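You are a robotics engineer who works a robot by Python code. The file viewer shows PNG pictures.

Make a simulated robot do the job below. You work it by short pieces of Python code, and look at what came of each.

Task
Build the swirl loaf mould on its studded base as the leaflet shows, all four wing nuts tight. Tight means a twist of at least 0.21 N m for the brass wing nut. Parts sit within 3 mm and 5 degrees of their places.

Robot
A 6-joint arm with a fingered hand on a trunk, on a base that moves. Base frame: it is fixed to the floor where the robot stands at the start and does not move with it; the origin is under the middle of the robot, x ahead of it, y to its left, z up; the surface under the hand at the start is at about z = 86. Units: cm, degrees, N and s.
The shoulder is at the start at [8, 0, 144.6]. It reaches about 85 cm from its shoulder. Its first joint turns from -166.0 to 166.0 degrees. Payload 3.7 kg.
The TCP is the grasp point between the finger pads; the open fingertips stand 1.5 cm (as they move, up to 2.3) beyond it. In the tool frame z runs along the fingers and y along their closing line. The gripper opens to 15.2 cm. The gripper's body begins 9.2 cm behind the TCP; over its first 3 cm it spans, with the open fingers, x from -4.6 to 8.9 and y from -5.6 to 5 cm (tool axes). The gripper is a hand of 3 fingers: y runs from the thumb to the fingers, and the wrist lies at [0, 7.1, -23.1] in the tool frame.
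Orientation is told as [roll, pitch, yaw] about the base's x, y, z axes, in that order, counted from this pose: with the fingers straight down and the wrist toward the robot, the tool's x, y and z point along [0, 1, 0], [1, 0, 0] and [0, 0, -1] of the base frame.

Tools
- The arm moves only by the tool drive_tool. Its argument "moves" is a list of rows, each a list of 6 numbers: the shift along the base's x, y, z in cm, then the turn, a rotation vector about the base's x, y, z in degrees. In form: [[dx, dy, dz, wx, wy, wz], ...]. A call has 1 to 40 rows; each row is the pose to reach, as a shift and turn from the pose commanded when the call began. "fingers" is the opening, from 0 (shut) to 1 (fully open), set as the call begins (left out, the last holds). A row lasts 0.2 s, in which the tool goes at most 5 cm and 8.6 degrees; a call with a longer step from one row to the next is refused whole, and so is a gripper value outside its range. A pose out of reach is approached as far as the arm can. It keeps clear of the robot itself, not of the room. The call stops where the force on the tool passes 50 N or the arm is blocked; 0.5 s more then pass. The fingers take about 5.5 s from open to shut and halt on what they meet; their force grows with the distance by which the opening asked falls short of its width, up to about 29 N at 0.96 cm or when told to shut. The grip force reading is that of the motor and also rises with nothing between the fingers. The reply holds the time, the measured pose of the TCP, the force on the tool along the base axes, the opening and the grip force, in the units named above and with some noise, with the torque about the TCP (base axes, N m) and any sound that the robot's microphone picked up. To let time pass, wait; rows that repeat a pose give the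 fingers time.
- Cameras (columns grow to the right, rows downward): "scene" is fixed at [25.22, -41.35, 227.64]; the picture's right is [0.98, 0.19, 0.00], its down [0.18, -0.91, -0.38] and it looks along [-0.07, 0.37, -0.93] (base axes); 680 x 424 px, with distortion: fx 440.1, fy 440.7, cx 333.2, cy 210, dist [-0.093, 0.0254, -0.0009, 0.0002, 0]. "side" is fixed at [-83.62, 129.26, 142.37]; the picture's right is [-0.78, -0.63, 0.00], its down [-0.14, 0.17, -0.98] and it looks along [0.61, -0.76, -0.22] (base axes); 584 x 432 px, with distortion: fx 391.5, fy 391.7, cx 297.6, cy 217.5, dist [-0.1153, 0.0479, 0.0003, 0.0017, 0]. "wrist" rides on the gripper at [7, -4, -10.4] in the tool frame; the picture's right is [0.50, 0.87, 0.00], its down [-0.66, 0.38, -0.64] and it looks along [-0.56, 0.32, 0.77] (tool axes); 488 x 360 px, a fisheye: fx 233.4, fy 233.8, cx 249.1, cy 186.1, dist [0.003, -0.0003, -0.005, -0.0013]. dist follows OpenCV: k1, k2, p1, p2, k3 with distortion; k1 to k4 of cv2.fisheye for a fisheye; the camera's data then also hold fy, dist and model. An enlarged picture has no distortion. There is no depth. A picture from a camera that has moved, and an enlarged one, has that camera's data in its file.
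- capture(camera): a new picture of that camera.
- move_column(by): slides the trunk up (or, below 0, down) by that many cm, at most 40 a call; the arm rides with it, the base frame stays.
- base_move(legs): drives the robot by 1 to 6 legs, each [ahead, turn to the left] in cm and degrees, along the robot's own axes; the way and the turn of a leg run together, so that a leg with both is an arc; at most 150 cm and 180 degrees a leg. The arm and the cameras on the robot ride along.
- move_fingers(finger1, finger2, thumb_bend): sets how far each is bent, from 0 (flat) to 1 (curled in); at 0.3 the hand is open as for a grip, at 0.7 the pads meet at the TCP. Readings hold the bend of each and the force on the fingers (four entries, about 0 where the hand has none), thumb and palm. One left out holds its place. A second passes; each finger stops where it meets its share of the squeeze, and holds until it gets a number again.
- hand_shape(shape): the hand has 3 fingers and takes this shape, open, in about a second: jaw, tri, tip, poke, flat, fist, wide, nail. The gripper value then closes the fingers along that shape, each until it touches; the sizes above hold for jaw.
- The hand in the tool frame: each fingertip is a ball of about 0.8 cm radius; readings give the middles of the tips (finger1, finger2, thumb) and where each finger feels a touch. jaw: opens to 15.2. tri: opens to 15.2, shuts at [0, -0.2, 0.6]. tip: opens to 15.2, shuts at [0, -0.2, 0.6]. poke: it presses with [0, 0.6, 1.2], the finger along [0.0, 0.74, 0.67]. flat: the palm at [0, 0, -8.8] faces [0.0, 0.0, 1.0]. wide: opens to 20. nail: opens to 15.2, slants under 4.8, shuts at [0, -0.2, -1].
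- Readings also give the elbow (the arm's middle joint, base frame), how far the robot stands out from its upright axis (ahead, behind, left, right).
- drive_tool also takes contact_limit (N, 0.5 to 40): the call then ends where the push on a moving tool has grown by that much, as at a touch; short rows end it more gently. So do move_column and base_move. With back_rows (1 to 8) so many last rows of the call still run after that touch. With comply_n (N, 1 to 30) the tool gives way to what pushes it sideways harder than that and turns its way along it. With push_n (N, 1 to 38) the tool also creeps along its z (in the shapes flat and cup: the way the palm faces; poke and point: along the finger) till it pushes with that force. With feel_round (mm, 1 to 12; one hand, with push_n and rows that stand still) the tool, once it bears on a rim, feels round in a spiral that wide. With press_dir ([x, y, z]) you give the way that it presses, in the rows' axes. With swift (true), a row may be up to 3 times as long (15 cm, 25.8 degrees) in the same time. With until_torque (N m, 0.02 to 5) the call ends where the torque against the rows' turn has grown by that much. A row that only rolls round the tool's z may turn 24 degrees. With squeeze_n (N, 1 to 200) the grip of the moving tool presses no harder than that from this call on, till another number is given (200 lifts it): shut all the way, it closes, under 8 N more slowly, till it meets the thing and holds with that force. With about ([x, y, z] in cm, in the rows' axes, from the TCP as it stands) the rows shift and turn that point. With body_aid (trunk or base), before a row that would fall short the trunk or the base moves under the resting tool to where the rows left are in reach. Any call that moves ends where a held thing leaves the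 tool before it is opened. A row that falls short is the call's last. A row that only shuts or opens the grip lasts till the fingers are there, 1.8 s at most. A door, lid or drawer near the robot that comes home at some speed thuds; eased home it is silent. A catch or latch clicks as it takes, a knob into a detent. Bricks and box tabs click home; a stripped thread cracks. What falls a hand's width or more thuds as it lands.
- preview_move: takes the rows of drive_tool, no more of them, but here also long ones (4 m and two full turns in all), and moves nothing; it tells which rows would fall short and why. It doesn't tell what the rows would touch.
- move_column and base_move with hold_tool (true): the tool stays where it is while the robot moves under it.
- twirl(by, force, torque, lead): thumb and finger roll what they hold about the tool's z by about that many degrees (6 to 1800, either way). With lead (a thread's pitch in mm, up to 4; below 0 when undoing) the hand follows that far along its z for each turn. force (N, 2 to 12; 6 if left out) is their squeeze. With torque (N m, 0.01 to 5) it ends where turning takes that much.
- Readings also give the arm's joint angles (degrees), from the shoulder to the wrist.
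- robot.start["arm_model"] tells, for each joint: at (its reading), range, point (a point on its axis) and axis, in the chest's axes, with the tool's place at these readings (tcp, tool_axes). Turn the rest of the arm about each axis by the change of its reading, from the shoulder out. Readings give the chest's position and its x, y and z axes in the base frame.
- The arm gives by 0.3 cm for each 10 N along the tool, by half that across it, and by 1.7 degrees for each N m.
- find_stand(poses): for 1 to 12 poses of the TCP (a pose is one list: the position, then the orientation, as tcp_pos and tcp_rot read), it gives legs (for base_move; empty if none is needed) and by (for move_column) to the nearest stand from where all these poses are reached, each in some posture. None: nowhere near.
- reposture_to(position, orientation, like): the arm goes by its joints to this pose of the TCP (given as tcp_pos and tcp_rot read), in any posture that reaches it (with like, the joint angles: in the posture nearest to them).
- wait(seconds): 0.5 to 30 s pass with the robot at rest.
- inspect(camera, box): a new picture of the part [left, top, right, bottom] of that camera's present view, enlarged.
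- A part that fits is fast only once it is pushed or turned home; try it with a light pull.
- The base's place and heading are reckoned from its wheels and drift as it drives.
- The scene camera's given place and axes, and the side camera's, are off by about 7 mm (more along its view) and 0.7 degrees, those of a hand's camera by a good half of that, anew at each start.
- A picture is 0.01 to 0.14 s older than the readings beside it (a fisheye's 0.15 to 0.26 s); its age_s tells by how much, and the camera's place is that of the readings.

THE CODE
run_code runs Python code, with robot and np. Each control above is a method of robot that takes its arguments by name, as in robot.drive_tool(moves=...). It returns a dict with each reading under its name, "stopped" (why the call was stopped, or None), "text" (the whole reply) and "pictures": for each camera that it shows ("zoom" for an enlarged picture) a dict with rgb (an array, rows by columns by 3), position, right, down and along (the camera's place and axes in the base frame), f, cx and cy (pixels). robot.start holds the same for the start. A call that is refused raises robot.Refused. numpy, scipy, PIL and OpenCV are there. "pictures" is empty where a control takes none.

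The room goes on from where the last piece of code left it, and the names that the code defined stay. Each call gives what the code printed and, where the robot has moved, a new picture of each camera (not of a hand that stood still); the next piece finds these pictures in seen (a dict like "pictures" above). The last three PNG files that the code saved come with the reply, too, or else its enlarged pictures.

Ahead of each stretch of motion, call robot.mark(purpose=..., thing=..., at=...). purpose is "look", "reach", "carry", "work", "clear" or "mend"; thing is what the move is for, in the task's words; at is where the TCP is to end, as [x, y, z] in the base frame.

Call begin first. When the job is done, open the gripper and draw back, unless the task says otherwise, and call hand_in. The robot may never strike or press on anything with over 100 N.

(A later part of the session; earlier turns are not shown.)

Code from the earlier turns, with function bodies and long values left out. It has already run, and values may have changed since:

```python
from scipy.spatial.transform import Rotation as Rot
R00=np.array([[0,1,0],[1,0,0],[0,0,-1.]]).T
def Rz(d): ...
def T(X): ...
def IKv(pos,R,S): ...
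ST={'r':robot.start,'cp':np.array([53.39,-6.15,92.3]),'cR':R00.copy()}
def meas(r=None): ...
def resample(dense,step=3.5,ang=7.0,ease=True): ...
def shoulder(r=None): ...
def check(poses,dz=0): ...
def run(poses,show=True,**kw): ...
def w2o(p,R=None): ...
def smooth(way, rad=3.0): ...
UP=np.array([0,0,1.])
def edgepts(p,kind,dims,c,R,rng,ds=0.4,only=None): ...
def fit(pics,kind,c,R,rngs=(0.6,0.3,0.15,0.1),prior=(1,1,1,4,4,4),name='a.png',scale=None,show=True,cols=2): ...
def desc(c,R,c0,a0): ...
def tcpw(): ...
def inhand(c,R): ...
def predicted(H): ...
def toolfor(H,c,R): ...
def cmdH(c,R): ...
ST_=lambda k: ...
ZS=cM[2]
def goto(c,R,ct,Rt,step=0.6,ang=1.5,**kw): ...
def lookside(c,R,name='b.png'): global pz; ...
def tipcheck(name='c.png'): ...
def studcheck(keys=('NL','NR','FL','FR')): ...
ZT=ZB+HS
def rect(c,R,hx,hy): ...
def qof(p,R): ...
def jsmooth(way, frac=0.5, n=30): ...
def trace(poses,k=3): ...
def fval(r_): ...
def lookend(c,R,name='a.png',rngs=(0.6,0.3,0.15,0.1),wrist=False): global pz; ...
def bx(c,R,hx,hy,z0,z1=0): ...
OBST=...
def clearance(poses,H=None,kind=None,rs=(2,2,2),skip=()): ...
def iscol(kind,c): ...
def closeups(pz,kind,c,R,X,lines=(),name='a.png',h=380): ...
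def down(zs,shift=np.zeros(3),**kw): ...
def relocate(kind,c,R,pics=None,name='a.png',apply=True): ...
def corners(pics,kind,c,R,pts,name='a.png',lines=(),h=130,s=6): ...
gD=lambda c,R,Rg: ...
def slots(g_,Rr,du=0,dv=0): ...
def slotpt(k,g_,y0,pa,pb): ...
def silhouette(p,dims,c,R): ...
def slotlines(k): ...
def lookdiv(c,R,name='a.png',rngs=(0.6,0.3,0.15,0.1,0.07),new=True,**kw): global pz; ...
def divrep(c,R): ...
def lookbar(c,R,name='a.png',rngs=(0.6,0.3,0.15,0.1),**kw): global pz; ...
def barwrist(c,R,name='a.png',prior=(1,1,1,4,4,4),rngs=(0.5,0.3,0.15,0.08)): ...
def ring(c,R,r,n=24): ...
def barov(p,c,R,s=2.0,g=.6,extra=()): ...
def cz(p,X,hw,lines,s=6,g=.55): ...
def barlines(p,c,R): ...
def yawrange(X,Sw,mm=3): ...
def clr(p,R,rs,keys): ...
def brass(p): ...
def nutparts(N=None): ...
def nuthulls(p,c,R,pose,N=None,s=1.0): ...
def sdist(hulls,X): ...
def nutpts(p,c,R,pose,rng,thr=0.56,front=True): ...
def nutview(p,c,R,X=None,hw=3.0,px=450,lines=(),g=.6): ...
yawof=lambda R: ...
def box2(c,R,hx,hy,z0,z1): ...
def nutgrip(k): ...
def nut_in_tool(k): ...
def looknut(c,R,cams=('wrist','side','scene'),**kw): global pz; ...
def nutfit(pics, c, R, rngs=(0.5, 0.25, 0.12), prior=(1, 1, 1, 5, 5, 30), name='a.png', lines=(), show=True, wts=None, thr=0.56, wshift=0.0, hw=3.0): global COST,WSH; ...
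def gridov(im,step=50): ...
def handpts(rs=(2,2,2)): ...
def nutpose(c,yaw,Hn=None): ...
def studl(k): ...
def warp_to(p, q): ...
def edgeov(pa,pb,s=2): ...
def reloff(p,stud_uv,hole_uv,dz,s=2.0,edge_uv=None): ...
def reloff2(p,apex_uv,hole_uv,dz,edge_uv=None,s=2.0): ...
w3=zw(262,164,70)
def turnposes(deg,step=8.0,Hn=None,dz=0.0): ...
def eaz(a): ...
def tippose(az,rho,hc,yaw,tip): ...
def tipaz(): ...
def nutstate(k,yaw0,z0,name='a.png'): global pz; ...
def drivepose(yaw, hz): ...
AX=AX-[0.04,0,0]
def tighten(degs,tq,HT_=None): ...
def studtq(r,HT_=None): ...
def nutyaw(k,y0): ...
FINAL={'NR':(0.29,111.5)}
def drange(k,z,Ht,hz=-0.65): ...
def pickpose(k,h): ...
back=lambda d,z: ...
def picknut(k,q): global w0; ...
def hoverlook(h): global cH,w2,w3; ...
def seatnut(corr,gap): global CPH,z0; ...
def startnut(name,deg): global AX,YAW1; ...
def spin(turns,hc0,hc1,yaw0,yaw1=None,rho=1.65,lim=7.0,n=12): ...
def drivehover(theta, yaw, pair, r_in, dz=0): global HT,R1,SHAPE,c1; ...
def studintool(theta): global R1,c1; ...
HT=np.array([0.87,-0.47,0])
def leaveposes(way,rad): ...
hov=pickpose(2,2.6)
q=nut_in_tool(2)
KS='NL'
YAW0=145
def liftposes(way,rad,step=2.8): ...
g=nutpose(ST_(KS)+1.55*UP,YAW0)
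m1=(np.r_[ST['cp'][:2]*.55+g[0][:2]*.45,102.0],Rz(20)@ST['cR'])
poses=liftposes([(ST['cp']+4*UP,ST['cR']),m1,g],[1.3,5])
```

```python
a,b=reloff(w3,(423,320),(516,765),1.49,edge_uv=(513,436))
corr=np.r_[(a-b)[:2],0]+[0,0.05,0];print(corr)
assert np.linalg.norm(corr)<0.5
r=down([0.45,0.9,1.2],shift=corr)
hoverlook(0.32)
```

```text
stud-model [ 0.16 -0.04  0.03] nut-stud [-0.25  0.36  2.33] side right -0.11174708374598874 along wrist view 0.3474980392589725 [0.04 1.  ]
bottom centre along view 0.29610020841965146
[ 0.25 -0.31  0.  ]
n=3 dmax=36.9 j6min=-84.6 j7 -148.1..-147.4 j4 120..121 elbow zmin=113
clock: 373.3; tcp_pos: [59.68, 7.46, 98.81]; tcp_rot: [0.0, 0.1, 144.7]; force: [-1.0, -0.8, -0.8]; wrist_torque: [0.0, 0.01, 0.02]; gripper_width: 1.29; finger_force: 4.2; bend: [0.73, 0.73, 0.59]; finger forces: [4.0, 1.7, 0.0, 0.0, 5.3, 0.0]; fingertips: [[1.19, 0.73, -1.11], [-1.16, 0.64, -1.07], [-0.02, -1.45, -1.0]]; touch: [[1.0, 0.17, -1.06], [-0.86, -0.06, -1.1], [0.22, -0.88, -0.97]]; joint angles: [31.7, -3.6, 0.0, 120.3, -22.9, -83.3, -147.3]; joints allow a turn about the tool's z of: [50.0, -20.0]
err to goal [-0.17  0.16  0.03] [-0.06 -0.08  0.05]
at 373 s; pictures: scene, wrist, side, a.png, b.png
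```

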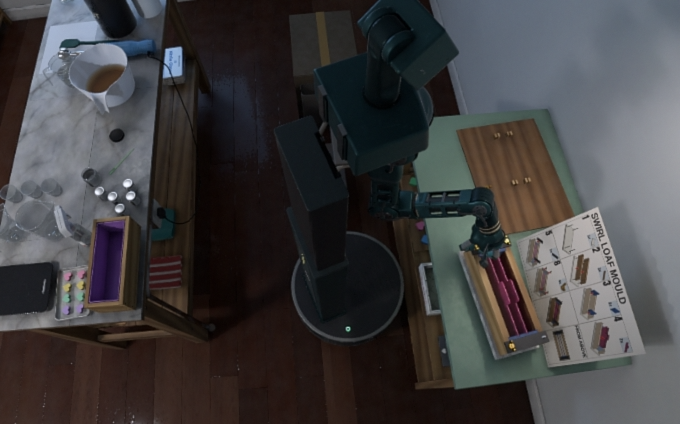

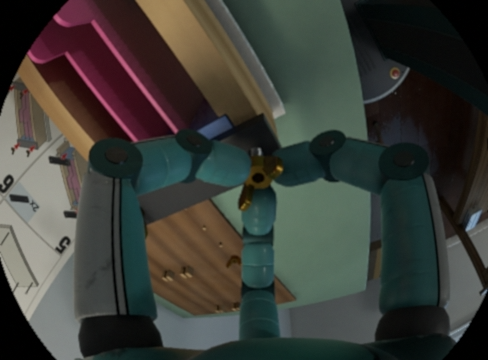

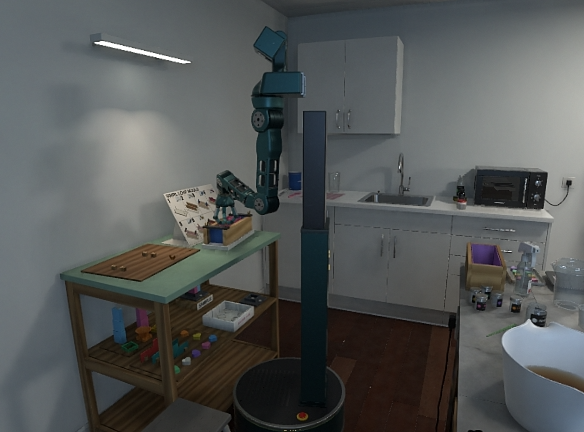

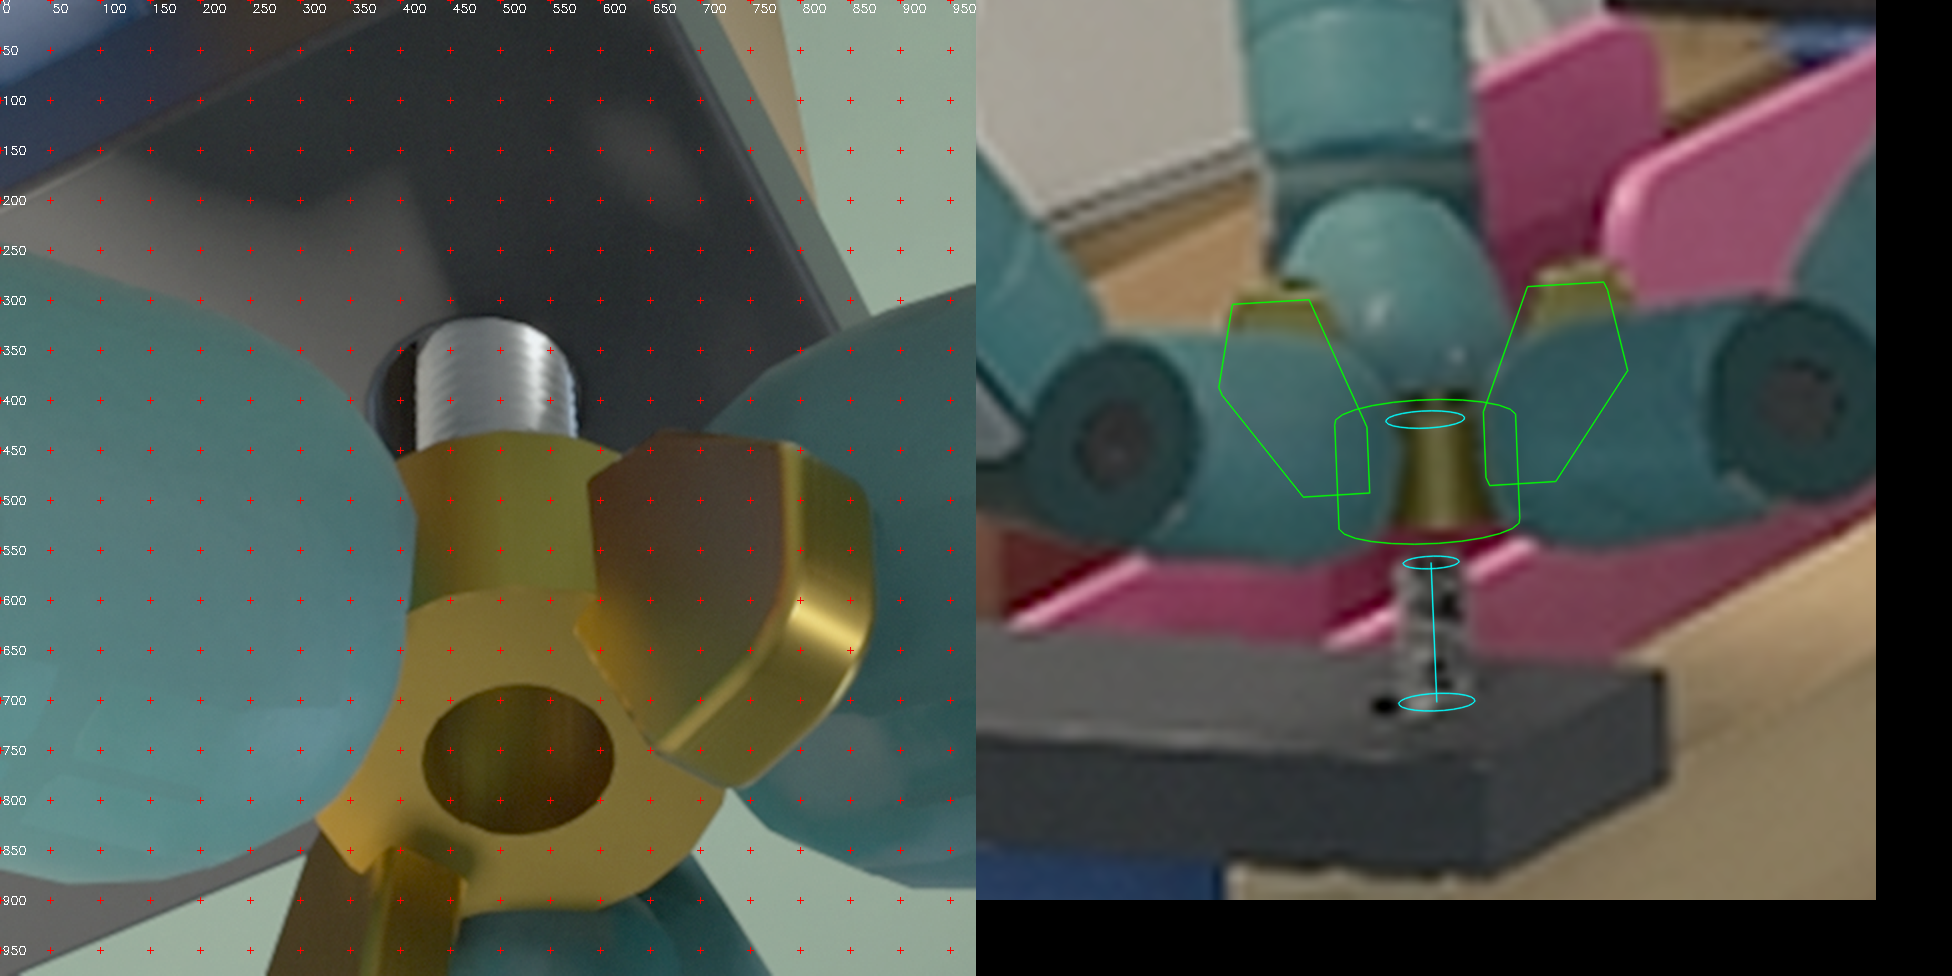

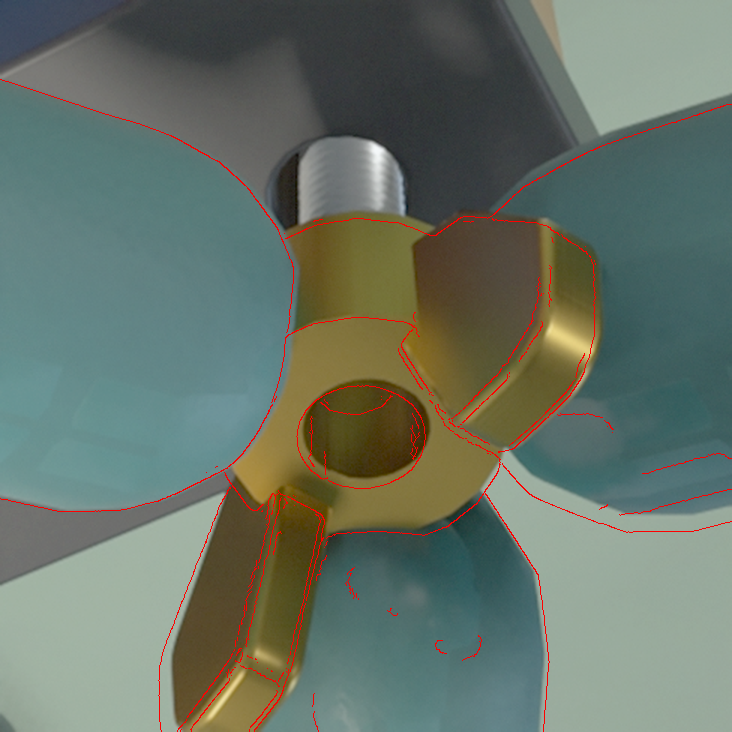

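```python
for dz in(0.3,0.38): a,b=reloff2(w3,(495,310),(518,759),dz,(517,431))
```

```text
stud-model [0.03 0.05 0.03] nut-stud [ 0.01 -0.01  1.14] side right -0.00 along -0.01 [0. 1. 0.]
bottom centre along view -0.04
stud-model [0.03 0.05 0.03] nut-stud [ 0.01 -0.07  1.22] side right 0.04 along -0.07 [0. 1. 0.]
bottom centre along view -0.09
at 373 s; pictures: none, as the robot has not moved
```

```python
zz=seatnut(np.array([0.0,0.07,0]),0.36)
```

```text
n=9 dmax=37.8 j6min=-82.9 j7 -147.2..-146.2 j4 118..120 elbow zmin=113
clock: 375.9; tcp_pos: [59.8, 7.66, 97.6]; tcp_rot: [0.0, 0.1, 144.7]; force: [0.4, 0.4, 0.5]; wrist_torque: [0.02, 0.01, -0.04]; gripper_width: 1.3; finger_force: 5.6; bend: [0.73, 0.74, 0.59]; finger forces: [4.4, 2.2, 0.0, 0.0, 6.1, 0.0]; fingertips: [[1.19, 0.73, -1.11], [-1.16, 0.64, -1.07], [-0.02, -1.45, -1.0]]; touch: [[0.99, 0.15, -1.1], [-0.8, 0.02, -1.1], [0.19, -0.99, -0.98]]; joint angles: [31.5, -4.2, 0.0, 118.2, -23.2, -80.8, -146.1]; joints allow a turn about the tool's z of: [60.0, -20.0]; stopped in row 9: the force on the tool changed by as much as was asked; the commanded pose now lies on the row's line, as far along as the tool got
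err to goal [-0.05  0.29  0.1 ] [-0.06 -0.08  0.05]
[ 0.    0.   -0.78]
at 376 s; pictures: scene, wrist, side, a.png
```

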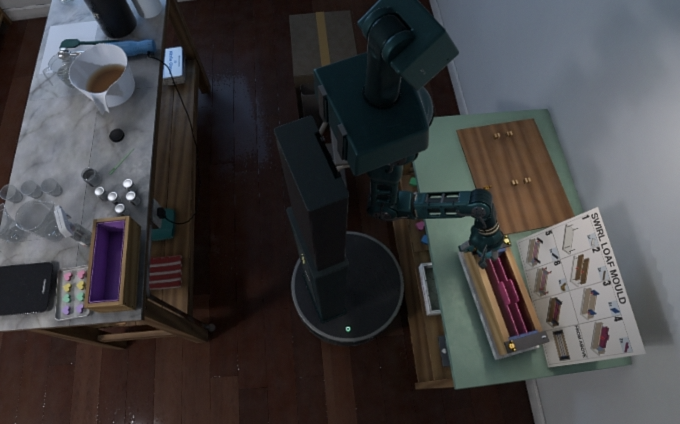

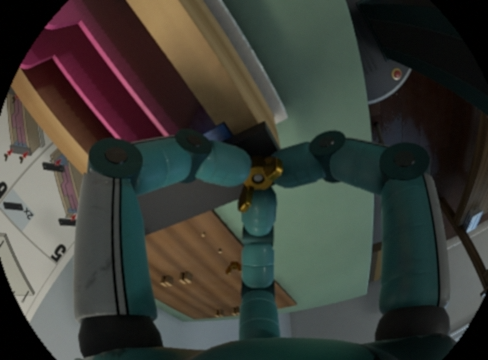

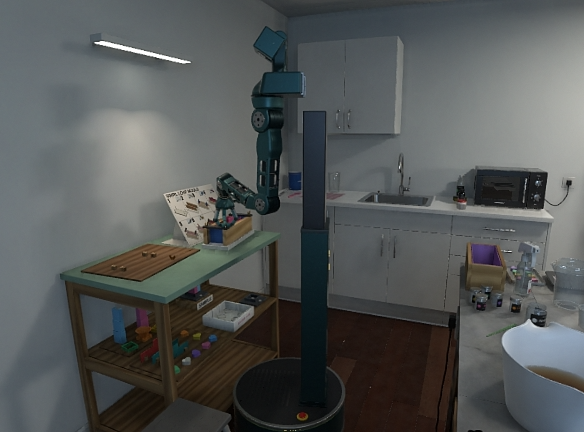

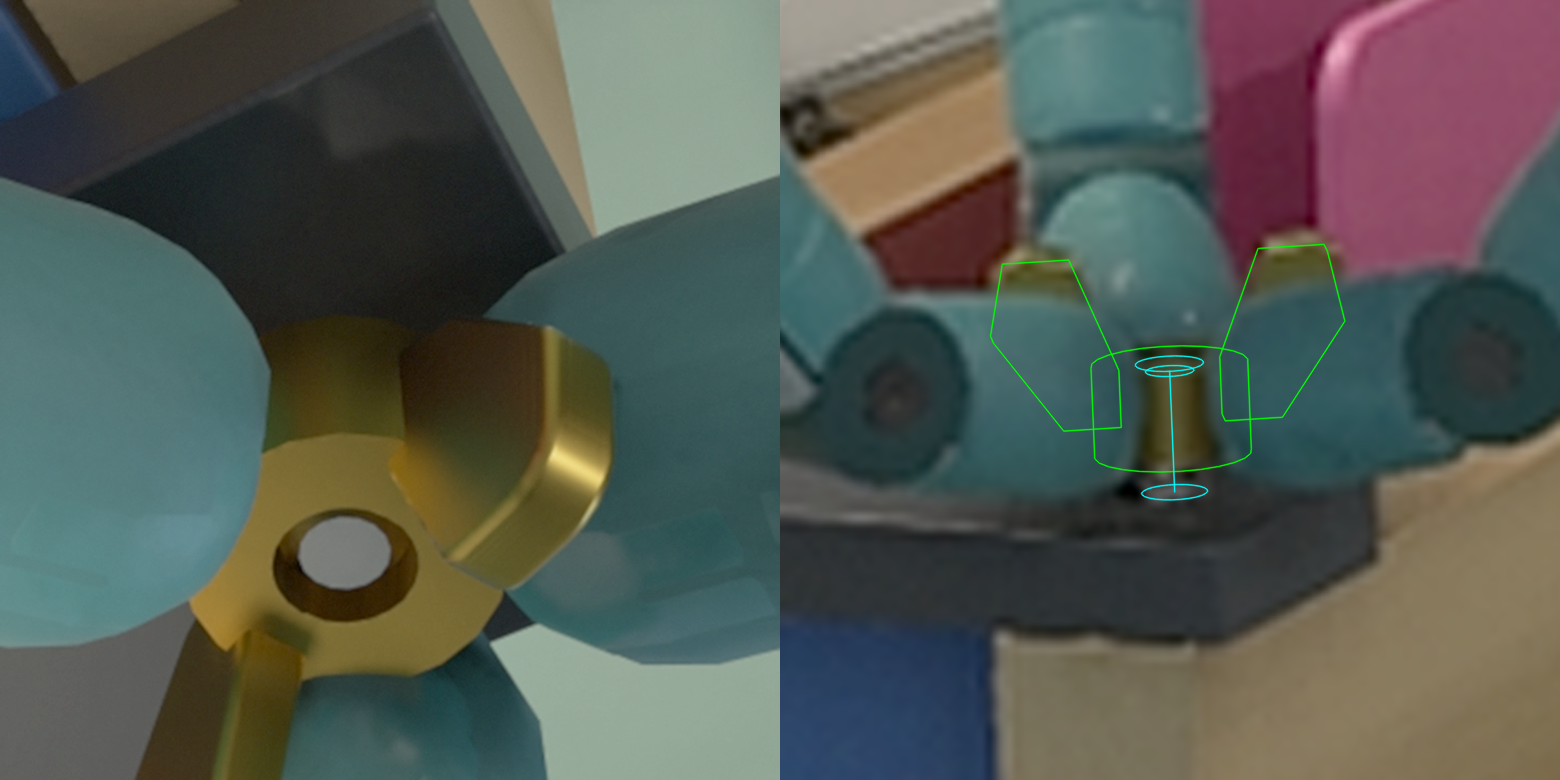

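```python
c1,R1=startnut('third wing nut',42)
assert abs(c1[2]-ZS+0.74)<0.12
r=spin(3,1.42,1.16,YAW1,140)
c1,R1=nutstate(KS,[tipaz()[0]-42+d for d in(-20,0,20)],-1.0)
if not r['stopped'] and c1[2]-ZS<-0.92:
    r=spin(2,1.16,1.02,140)
    c1,R1=nutstate(KS,[tipaz()[0]-42+d for d in(-20,0,20)],-1.12,name='b.png')
```

```text
n=6 dmax=41.1 j6min=-103.4 j7 -139.1..-109.5 j4 109..117 elbow zmin=113
clearance {'sN': (1.04, 0), 'endL': (1.06, 0), 'pF': (4.28, 5), 'bar1': (0.06, 0), 'pN': (2.57, 0), 'nFL': (4.8, 5)}
clock: 377.6; tcp_pos: [59.91, 7.5, 97.53]; tcp_rot: [-0.2, -0.2, 102.6]; force: [0.7, -0.6, 0.8]; wrist_torque: [0.0, 0.01, 0.02]; gripper_width: 1.3; finger_force: 6.3; bend: [0.73, 0.74, 0.58]; finger forces: [4.0, 3.3, 0.0, 0.0, 6.6, 0.1]; fingertips: [[1.19, 0.73, -1.11], [-1.16, 0.64, -1.07], [0.04, -1.54, -1.13]]; touch: [[0.84, 0.14, -1.14], [-0.89, 0.07, -1.16], [0.11, -0.95, -1.11]]; joint angles: [26.8, 3.1, 0.0, 110.0, -40.8, -103.5, -109.5]; joints allow a turn about the tool's z of: [20.0, -60.0]
err to goal [-0.09  0.1  -0.04] [ 0.24 -0.15 -0.05]
AX [59.96  7.19 97.68] [ 0.25 -0.24 -0.9 ]
n=6 dmax=41.1 j6min=-106.5 j7 -115.5..-109.4 j4 109..113 elbow zmin=114
clock: 381.7; tcp_pos: [60.11, 5.49, 99.93]; tcp_rot: [-0.2, -0.4, 102.8]; force: [0.0, -0.4, 0.9]; wrist_torque: [-0.01, 0.01, 0.0]; gripper_width: 0.01; finger_force: 0.0; bend: [0.78, 0.78, 0.93]; finger forces: [0.1, 0.0, 0.0, 0.0, 0.0, 0.0]; fingertips: [[1.6, 0.87, -3.21], [-1.64, 0.93, -3.23], [0.06, 0.71, 0.45]]; joint angles: [30.8, 4.6, 0.0, 113.3, -40.5, -104.9, -115.7]
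NL n 60 nut-studtop [ 0.02  0.02 -0.73] yaw 12.7
n=36 dmax=40.0 j6min=-105.8 j7 -145.8..-114.9 j4 112..122 elbow zmin=113
clock: 394.6; tcp_pos: [60.19, 5.81, 99.55]; tcp_rot: [-0.3, 0.0, 139.4]; force: [2.6, 0.4, -0.7]; wrist_torque: [0.02, -0.01, 0.01]; gripper_width: 0.01; finger_force: 0.0; bend: [0.78, 0.78, 0.9]; finger forces: [0.1, 0.2, 0.0, 0.0, 2.5, 0.0]; fingertips: [[1.69, 0.97, -3.4], [-1.75, 0.99, -3.21], [-0.07, -0.09, 0.75]]; touch: [-, -, [0.3, 0.47, 0.67]]; joint angles: [34.2, -2.0, 0.0, 120.3, -24.0, -85.6, -145.6]; joints allow a turn about the tool's z of: [50.0, -20.0]
err to goal [0.02 0.09 0.05] [ 0.23 -0.19 -0.25]
tip [-77.     1.65   1.16]
NL n 61 nut-studtop [-0.01 -0.01 -1.05] yaw 77.3
n=24 dmax=37.8 j6min=-88.2 j7 -146.1..-140.5 j4 118..124 elbow zmin=113
clock: 400.9; tcp_pos: [58.14, 6.94, 99.38]; tcp_rot: [0.2, 0.2, 139.3]; force: [-1.0, -2.8, -1.0]; wrist_torque: [-0.03, -0.01, -0.01]; gripper_width: 0.01; finger_force: 0.1; bend: [0.78, 0.78, 0.91]; finger forces: [0.1, 0.1, 0.0, 0.0, 3.0, 0.0]; fingertips: [[1.69, 0.97, -3.4], [-1.75, 0.99, -3.21], [0.09, 0.25, 0.52]]; touch: [-, -, [-0.59, 0.45, 0.47]]; joint angles: [31.3, -5.2, 0.0, 123.4, -26.1, -86.8, -143.4]; joints allow a turn about the tool's z of: [50.0, -20.0]; stopped in row 17: the force on the tool changed by as much as was asked; the commanded pose now lies on the row's line, as far along as the tool got
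err to goal [-2.03  1.22  0.02] [-0.28 -0.02 -0.35]
tip [-166.58    1.7     1.04]
NL n 51 nut-studtop [-0.03 -0.04 -1.11] yaw 162.5
at 401 s; pictures: scene, wrist, side, a.png, b.png
```

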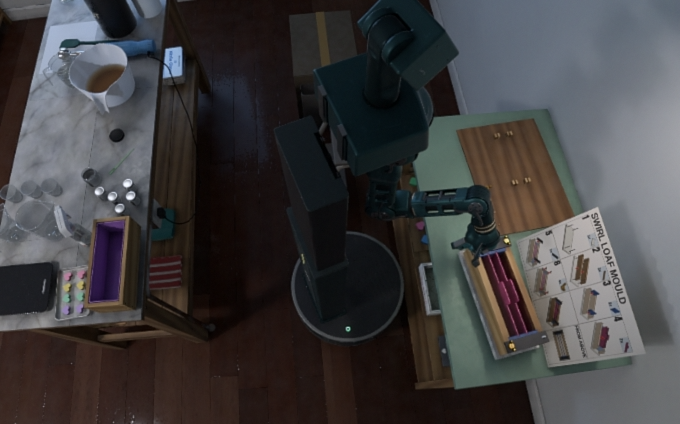

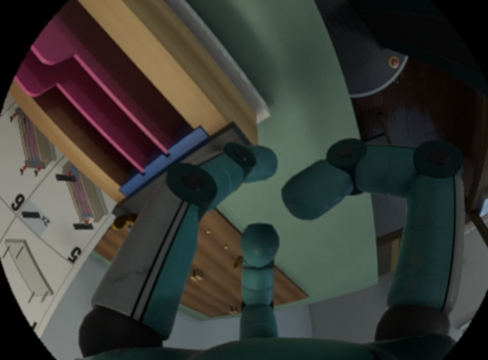

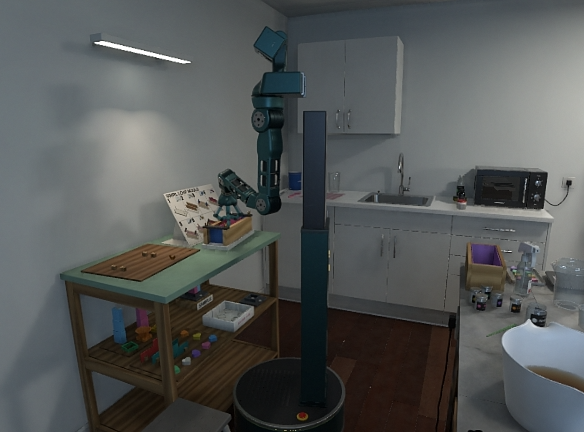

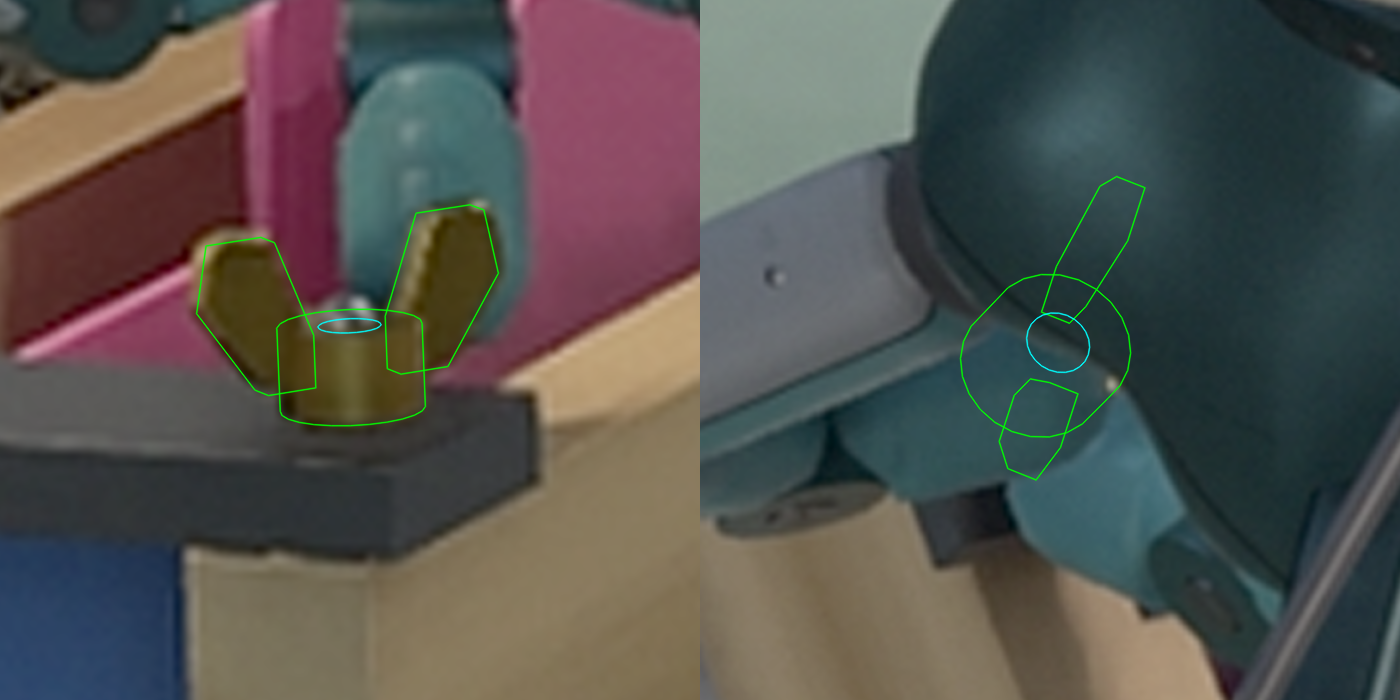

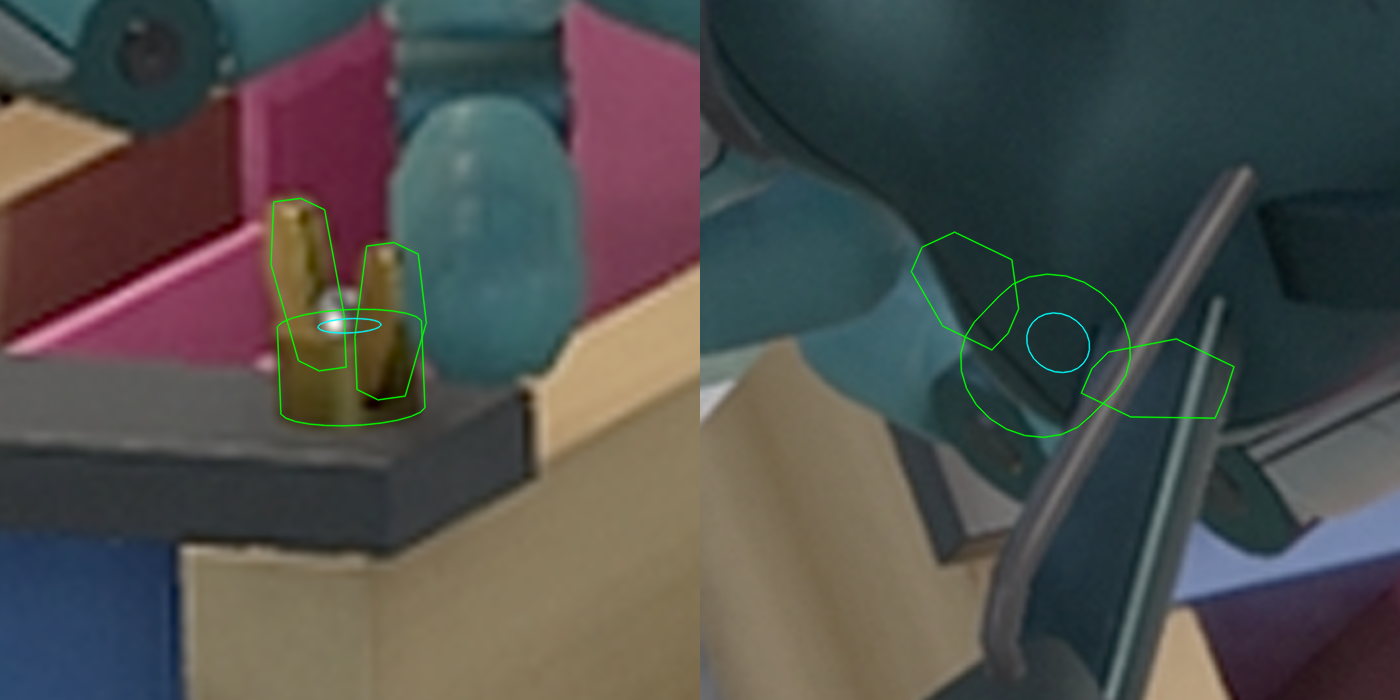

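```python
S_=shoulder()[0];HT=Rz(240)@np.array([0,0.95,0])
def leanR(az,deg): return Rot.from_rotvec(np.radians(deg)*eaz(az+90)).as_matrix()   # the hand's top leans toward az
for yaw in(168,174,176):
    for deg in(0,3,5):
        print(yaw,deg,[(az,round(float(min(IKv(AX+h*UP-leanR(az,deg)@Rz(yaw-.35)@R00@HT,leanR(az,deg)@Rz(yaw-.35)@R00,S_)[0] for h in(0.3,4))),1)) for az in range(0,360,45)])
```

```text
168 0 [(0, 0.2), (45, 0.2), (90, 0.2), (135, 0.2), (180, 0.2), (225, 0.2), (270, 0.2), (315, 0.2)]
168 3 [(0, -0.2), (45, 0.3), (90, 0.9), (135, 1.1), (180, 0.6), (225, -0.1), (270, -0.5), (315, -0.4)]
168 5 [(0, -0.4), (45, 0.3), (90, 1.4), (135, 1.8), (180, 0.9), (225, -0.4), (270, -1.0), (315, -0.8)]
174 0 [(0, -6.3), (45, -6.3), (90, -6.3), (135, -6.3), (180, -6.3), (225, -6.3), (270, -6.3), (315, -6.3)]
174 3 [(0, -6.4), (45, -6.0), (90, -5.6), (135, -5.7), (180, -6.3), (225, -7.2), (270, -7.4), (315, -6.9)]
174 5 [(0, -6.4), (45, -5.8), (90, -5.1), (135, -5.1), (180, -6.3), (225, -8.0), (270, -7.8), (315, -7.3)]
176 0 [(0, -7.5), (45, -7.5), (90, -7.5), (135, -7.5), (180, -7.5), (225, -7.5), (270, -7.5), (315, -7.5)]
176 3 [(0, -7.6), (45, -7.9), (90, -7.8), (135, -8.0), (180, -7.4), (225, -6.9), (270, -6.9), (315, -7.2)]
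176 5 [(0, -7.6), (45, -7.9), (90, -7.3), (135, -7.5), (180, -7.3), (225, -6.3), (270, -6.5), (315, -7.1)]
at 401 s; pictures: none, as the robot has not moved
```

```python
AX=AX+[-0.08,0.12,0.08]
q=drivehover(162,167,240,2.25)
```

```text
n=8 dmax=35.3 j6min=-89.5 j7 -170.0..-143.8 j4 124..127 elbow zmin=113
clearance {'sF': (4.43, 0), 'FL': (4.64, 0), 'endL': (4.07, 0), 'pF': (3.94, 0), 'bar1': (3.49, 0), 'pN': (4.76, 0), 'nFL': (3.23, 0)}
clock: 408.3; tcp_pos: [59.64, 8.64, 99.87]; tcp_rot: [0.0, -0.2, 166.5]; force: [-0.3, 0.5, -0.2]; wrist_torque: [0.0, -0.02, 0.02]; gripper_width: 2.97; finger_force: 0.1; bend: [0.68, 0.68, 0.54]; finger forces: [0.0, 0.0, 0.0, 0.0, 0.2, 0.0]; fingertips: [[1.99, 1.08, -1.09], [-2.03, 1.08, -0.97], [-0.02, -2.31, -0.95]]; joint angles: [34.8, -5.0, 0.0, 124.0, -7.8, -79.9, -169.4]; joints allow a turn about the tool's z of: [70.0, 0.0]
err to goal [0.11 0.16 0.11] [ 0.05  0.19 -0.15]
NL n 131 nut-studtop [-0.01  0.02 -1.11] yaw 162.2
['wrist:247 med0.011'] [0. 0. 0.]
nut in tool [ 1.09 -0.5   2.39] 163.62543119685472 want [ 1.06 -0.61  0.  ]
at 408 s; pictures: scene, wrist, side, a.png, b.png
```

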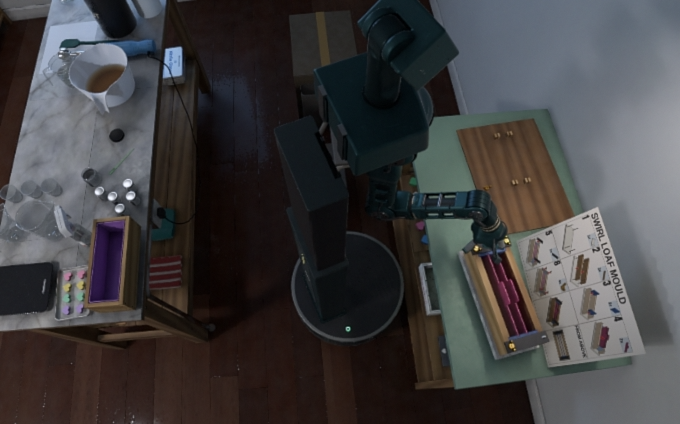

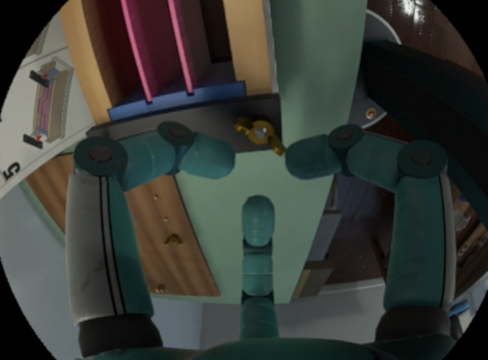

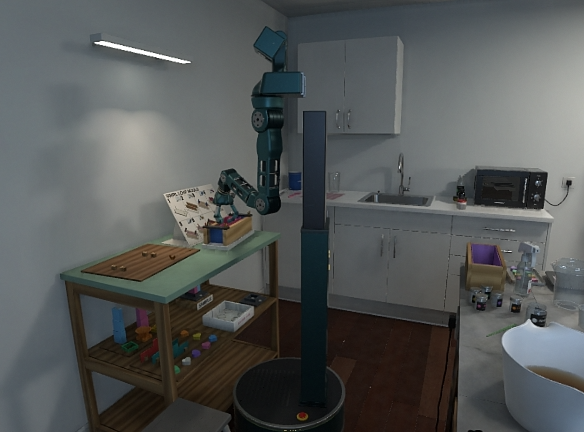

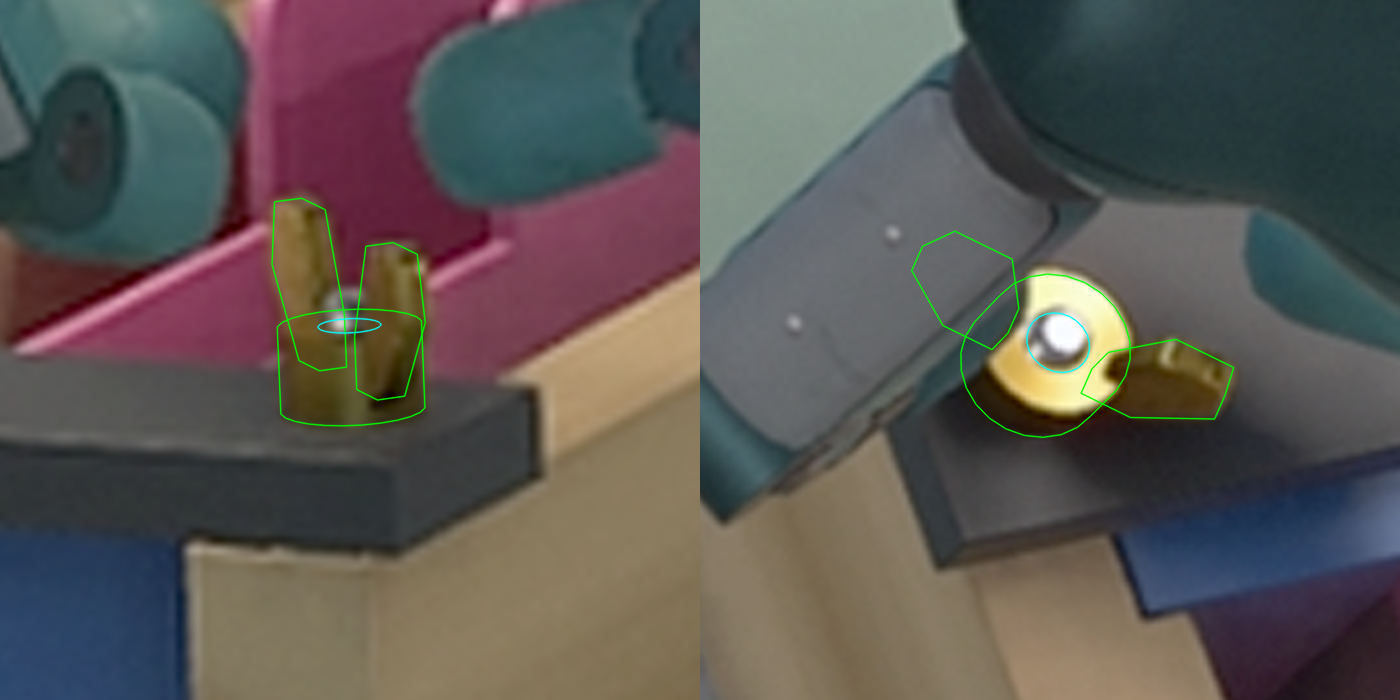

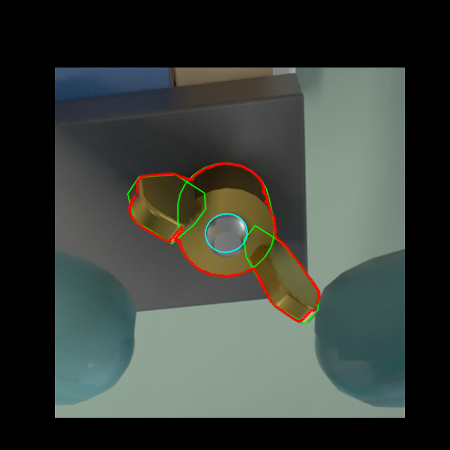

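```python
r=down([0.4,0.9,1.4,1.7,1.8],shift=ST['cR']@[0.1,0,0],contact_limit=3)
q=studintool(162)
if not r['stopped']:
    HT=np.array([0.72,-0.45,0])
    r=down([0,0,0],shift=ST['cR']@(np.r_[q[:2],0]-HT),fingers=fval(1.76))
    q=studintool(162)
```

```text
n=5 dmax=36.5 j6min=-78.7 j7 -169.8..-169.3 j4 121..123 elbow zmin=113
clock: 409.6; tcp_pos: [59.56, 8.29, 98.13]; tcp_rot: [-0.2, 0.2, 166.6]; force: [0.1, 0.6, 0.0]; wrist_torque: [0.01, 0.01, -0.01]; gripper_width: 2.97; finger_force: 0.1; bend: [0.68, 0.68, 0.54]; finger forces: [0.0, 0.0, 0.1, 0.0, 0.0, 0.0]; fingertips: [[1.99, 1.08, -1.09], [-2.03, 1.08, -0.97], [-0.02, -2.31, -0.95]]; joint angles: [35.2, -6.3, 0.0, 121.2, -7.5, -75.3, -169.2]; joints allow a turn about the tool's z of: [80.0, 0.0]
err to goal [ 0.05 -0.1   0.17] [ 0.15 -0.24 -0.05]
NL n 104 nut-studtop [ 0.01  0.05 -1.12] yaw 158.0
['wrist:203 med0.012'] [0. 0. 0.]
nut in tool [ 0.94 -0.5   0.61] 163.5187333995245 want [ 1.06 -0.61  0.  ]
n=3 dmax=36.5 j6min=-75.4 j7 -169.8..-169.8 j4 121..121 elbow zmin=113
clock: 410.7; tcp_pos: [59.5, 8.18, 98.05]; tcp_rot: [-0.1, 0.2, 166.7]; force: [-0.6, -1.2, 0.6]; mean force: [-0.37, -0.51, 0.09]; wrist_torque: [-0.02, -0.01, 0.01]; gripper_width: 1.88; finger_force: 4.3; bend: [0.71, 0.74, 0.57]; finger forces: [3.4, 0.1, 0.0, 0.0, 2.7, 0.0]; fingertips: [[1.49, 0.89, -1.06], [-1.16, 0.54, -1.28], [0.03, -1.6, -1.27]]; touch: [[0.74, 0.91, -0.74], -, [0.62, -1.63, -0.93]]; joint angles: [35.7, -6.3, 0.0, 121.1, -7.1, -75.1, -169.7]; joints allow a turn about the tool's z of: [80.0, 0.0]
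err to goal [-0.01  0.02  0.09] [ 0.05 -0.22  0.05]
NL n 45 nut-studtop [-0.02 -0.02 -1.14] yaw 160.6
['wrist:204 med0.016'] [0. 0. 0.]
nut in tool [ 0.57 -0.35  0.63] 162.27830576854313 want [ 0.72 -0.45  0.  ]
at 411 s; pictures: scene, wrist, side, a.png, b.png
```

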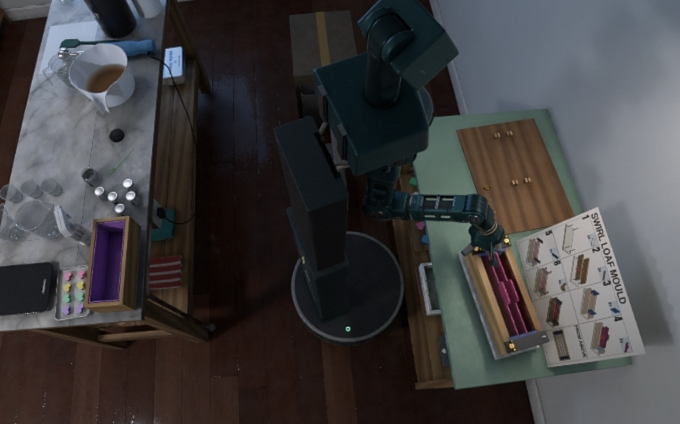

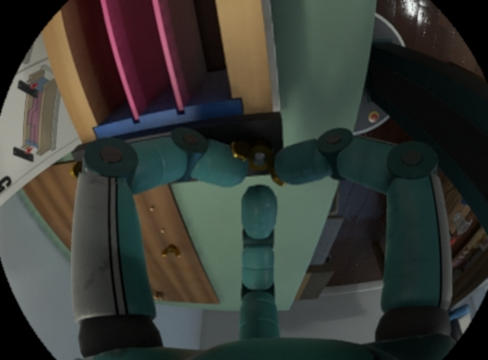

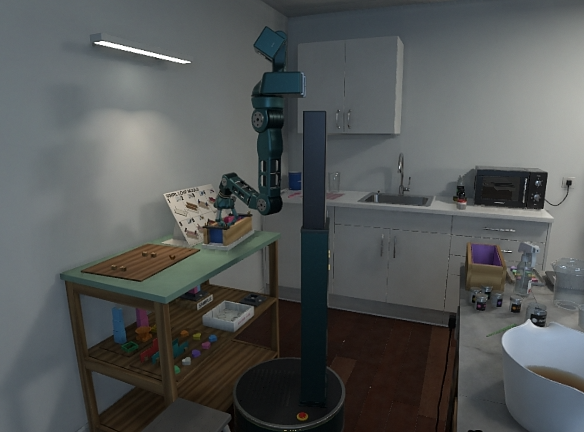

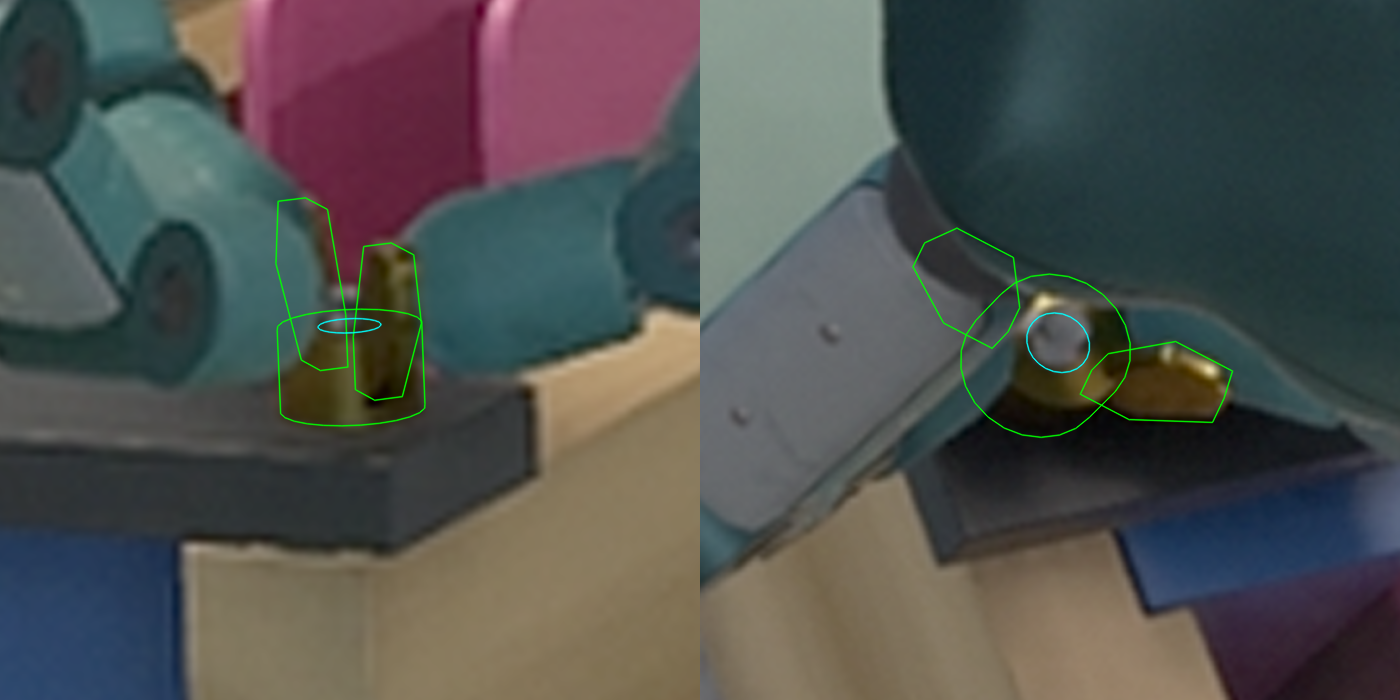

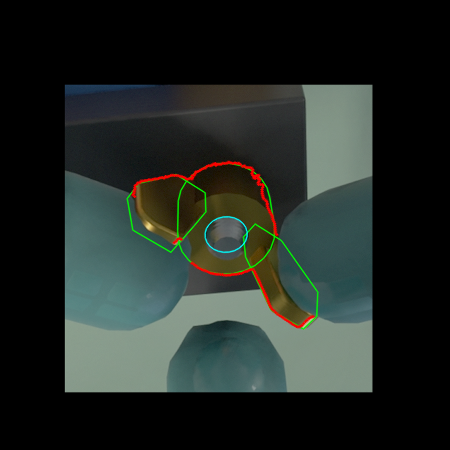

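```python
HT=np.array([0.72,-0.42,0])
def turnto(yaw_end,tq):
    d=meas()[0]*0;left=(ST['r']['tcp_rot'][2]%360)-yaw_end;n=int(np.ceil(left/3.0))
    return tighten(np.r_[np.linspace(0,left,n+1)[1:],left,left],tq)
r=turnto(115,0.29)
if r['stopped'] and 'left the tool' in str(r['stopped']):
    r=turnto(115,max(0.05,0.34-studtq(r)))
q=studintool(r['tcp_rot'][2]+3)
```

```text
n=20 dmax=39.9 j6min=-97.6 j7 -166.3..-118.9 j4 112..121 elbow zmin=113
clock: 418.0; tcp_pos: [60.46, 8.07, 98.07]; tcp_rot: [-0.2, 0.2, 115.8]; force: [4.9, -0.1, 0.4]; mean force: [4.74, 0.64, 0.45]; wrist_torque: [-0.03, 0.09, 0.33]; gripper_width: 1.88; finger_force: 0.5; bend: [0.69, 0.72, 0.57]; finger forces: [7.0, 0.0, 0.0, 0.0, 10.9, 0.1]; fingertips: [[1.81, 0.99, -0.92], [-1.38, 0.85, -1.02], [-0.1, -1.69, -1.13]]; touch: [[1.15, 0.98, -0.88], -, [0.72, -2.04, -1.1]]; joint angles: [26.2, 1.6, 0.0, 112.8, -38.0, -97.1, -119.5]; joints allow a turn about the tool's z of: [30.0, -50.0]
torque about stud 0.300
NL n 14 nut-studtop [-0.02  0.01 -1.07] yaw 120.2
['wrist:203 med0.009'] [0. 0. 0.]
nut in tool [ 0.7  -0.33  0.78] 120.90732161664057 want [ 0.72 -0.42  0.  ]
at 418 s; pictures: scene, wrist, side, a.png, b.png
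```

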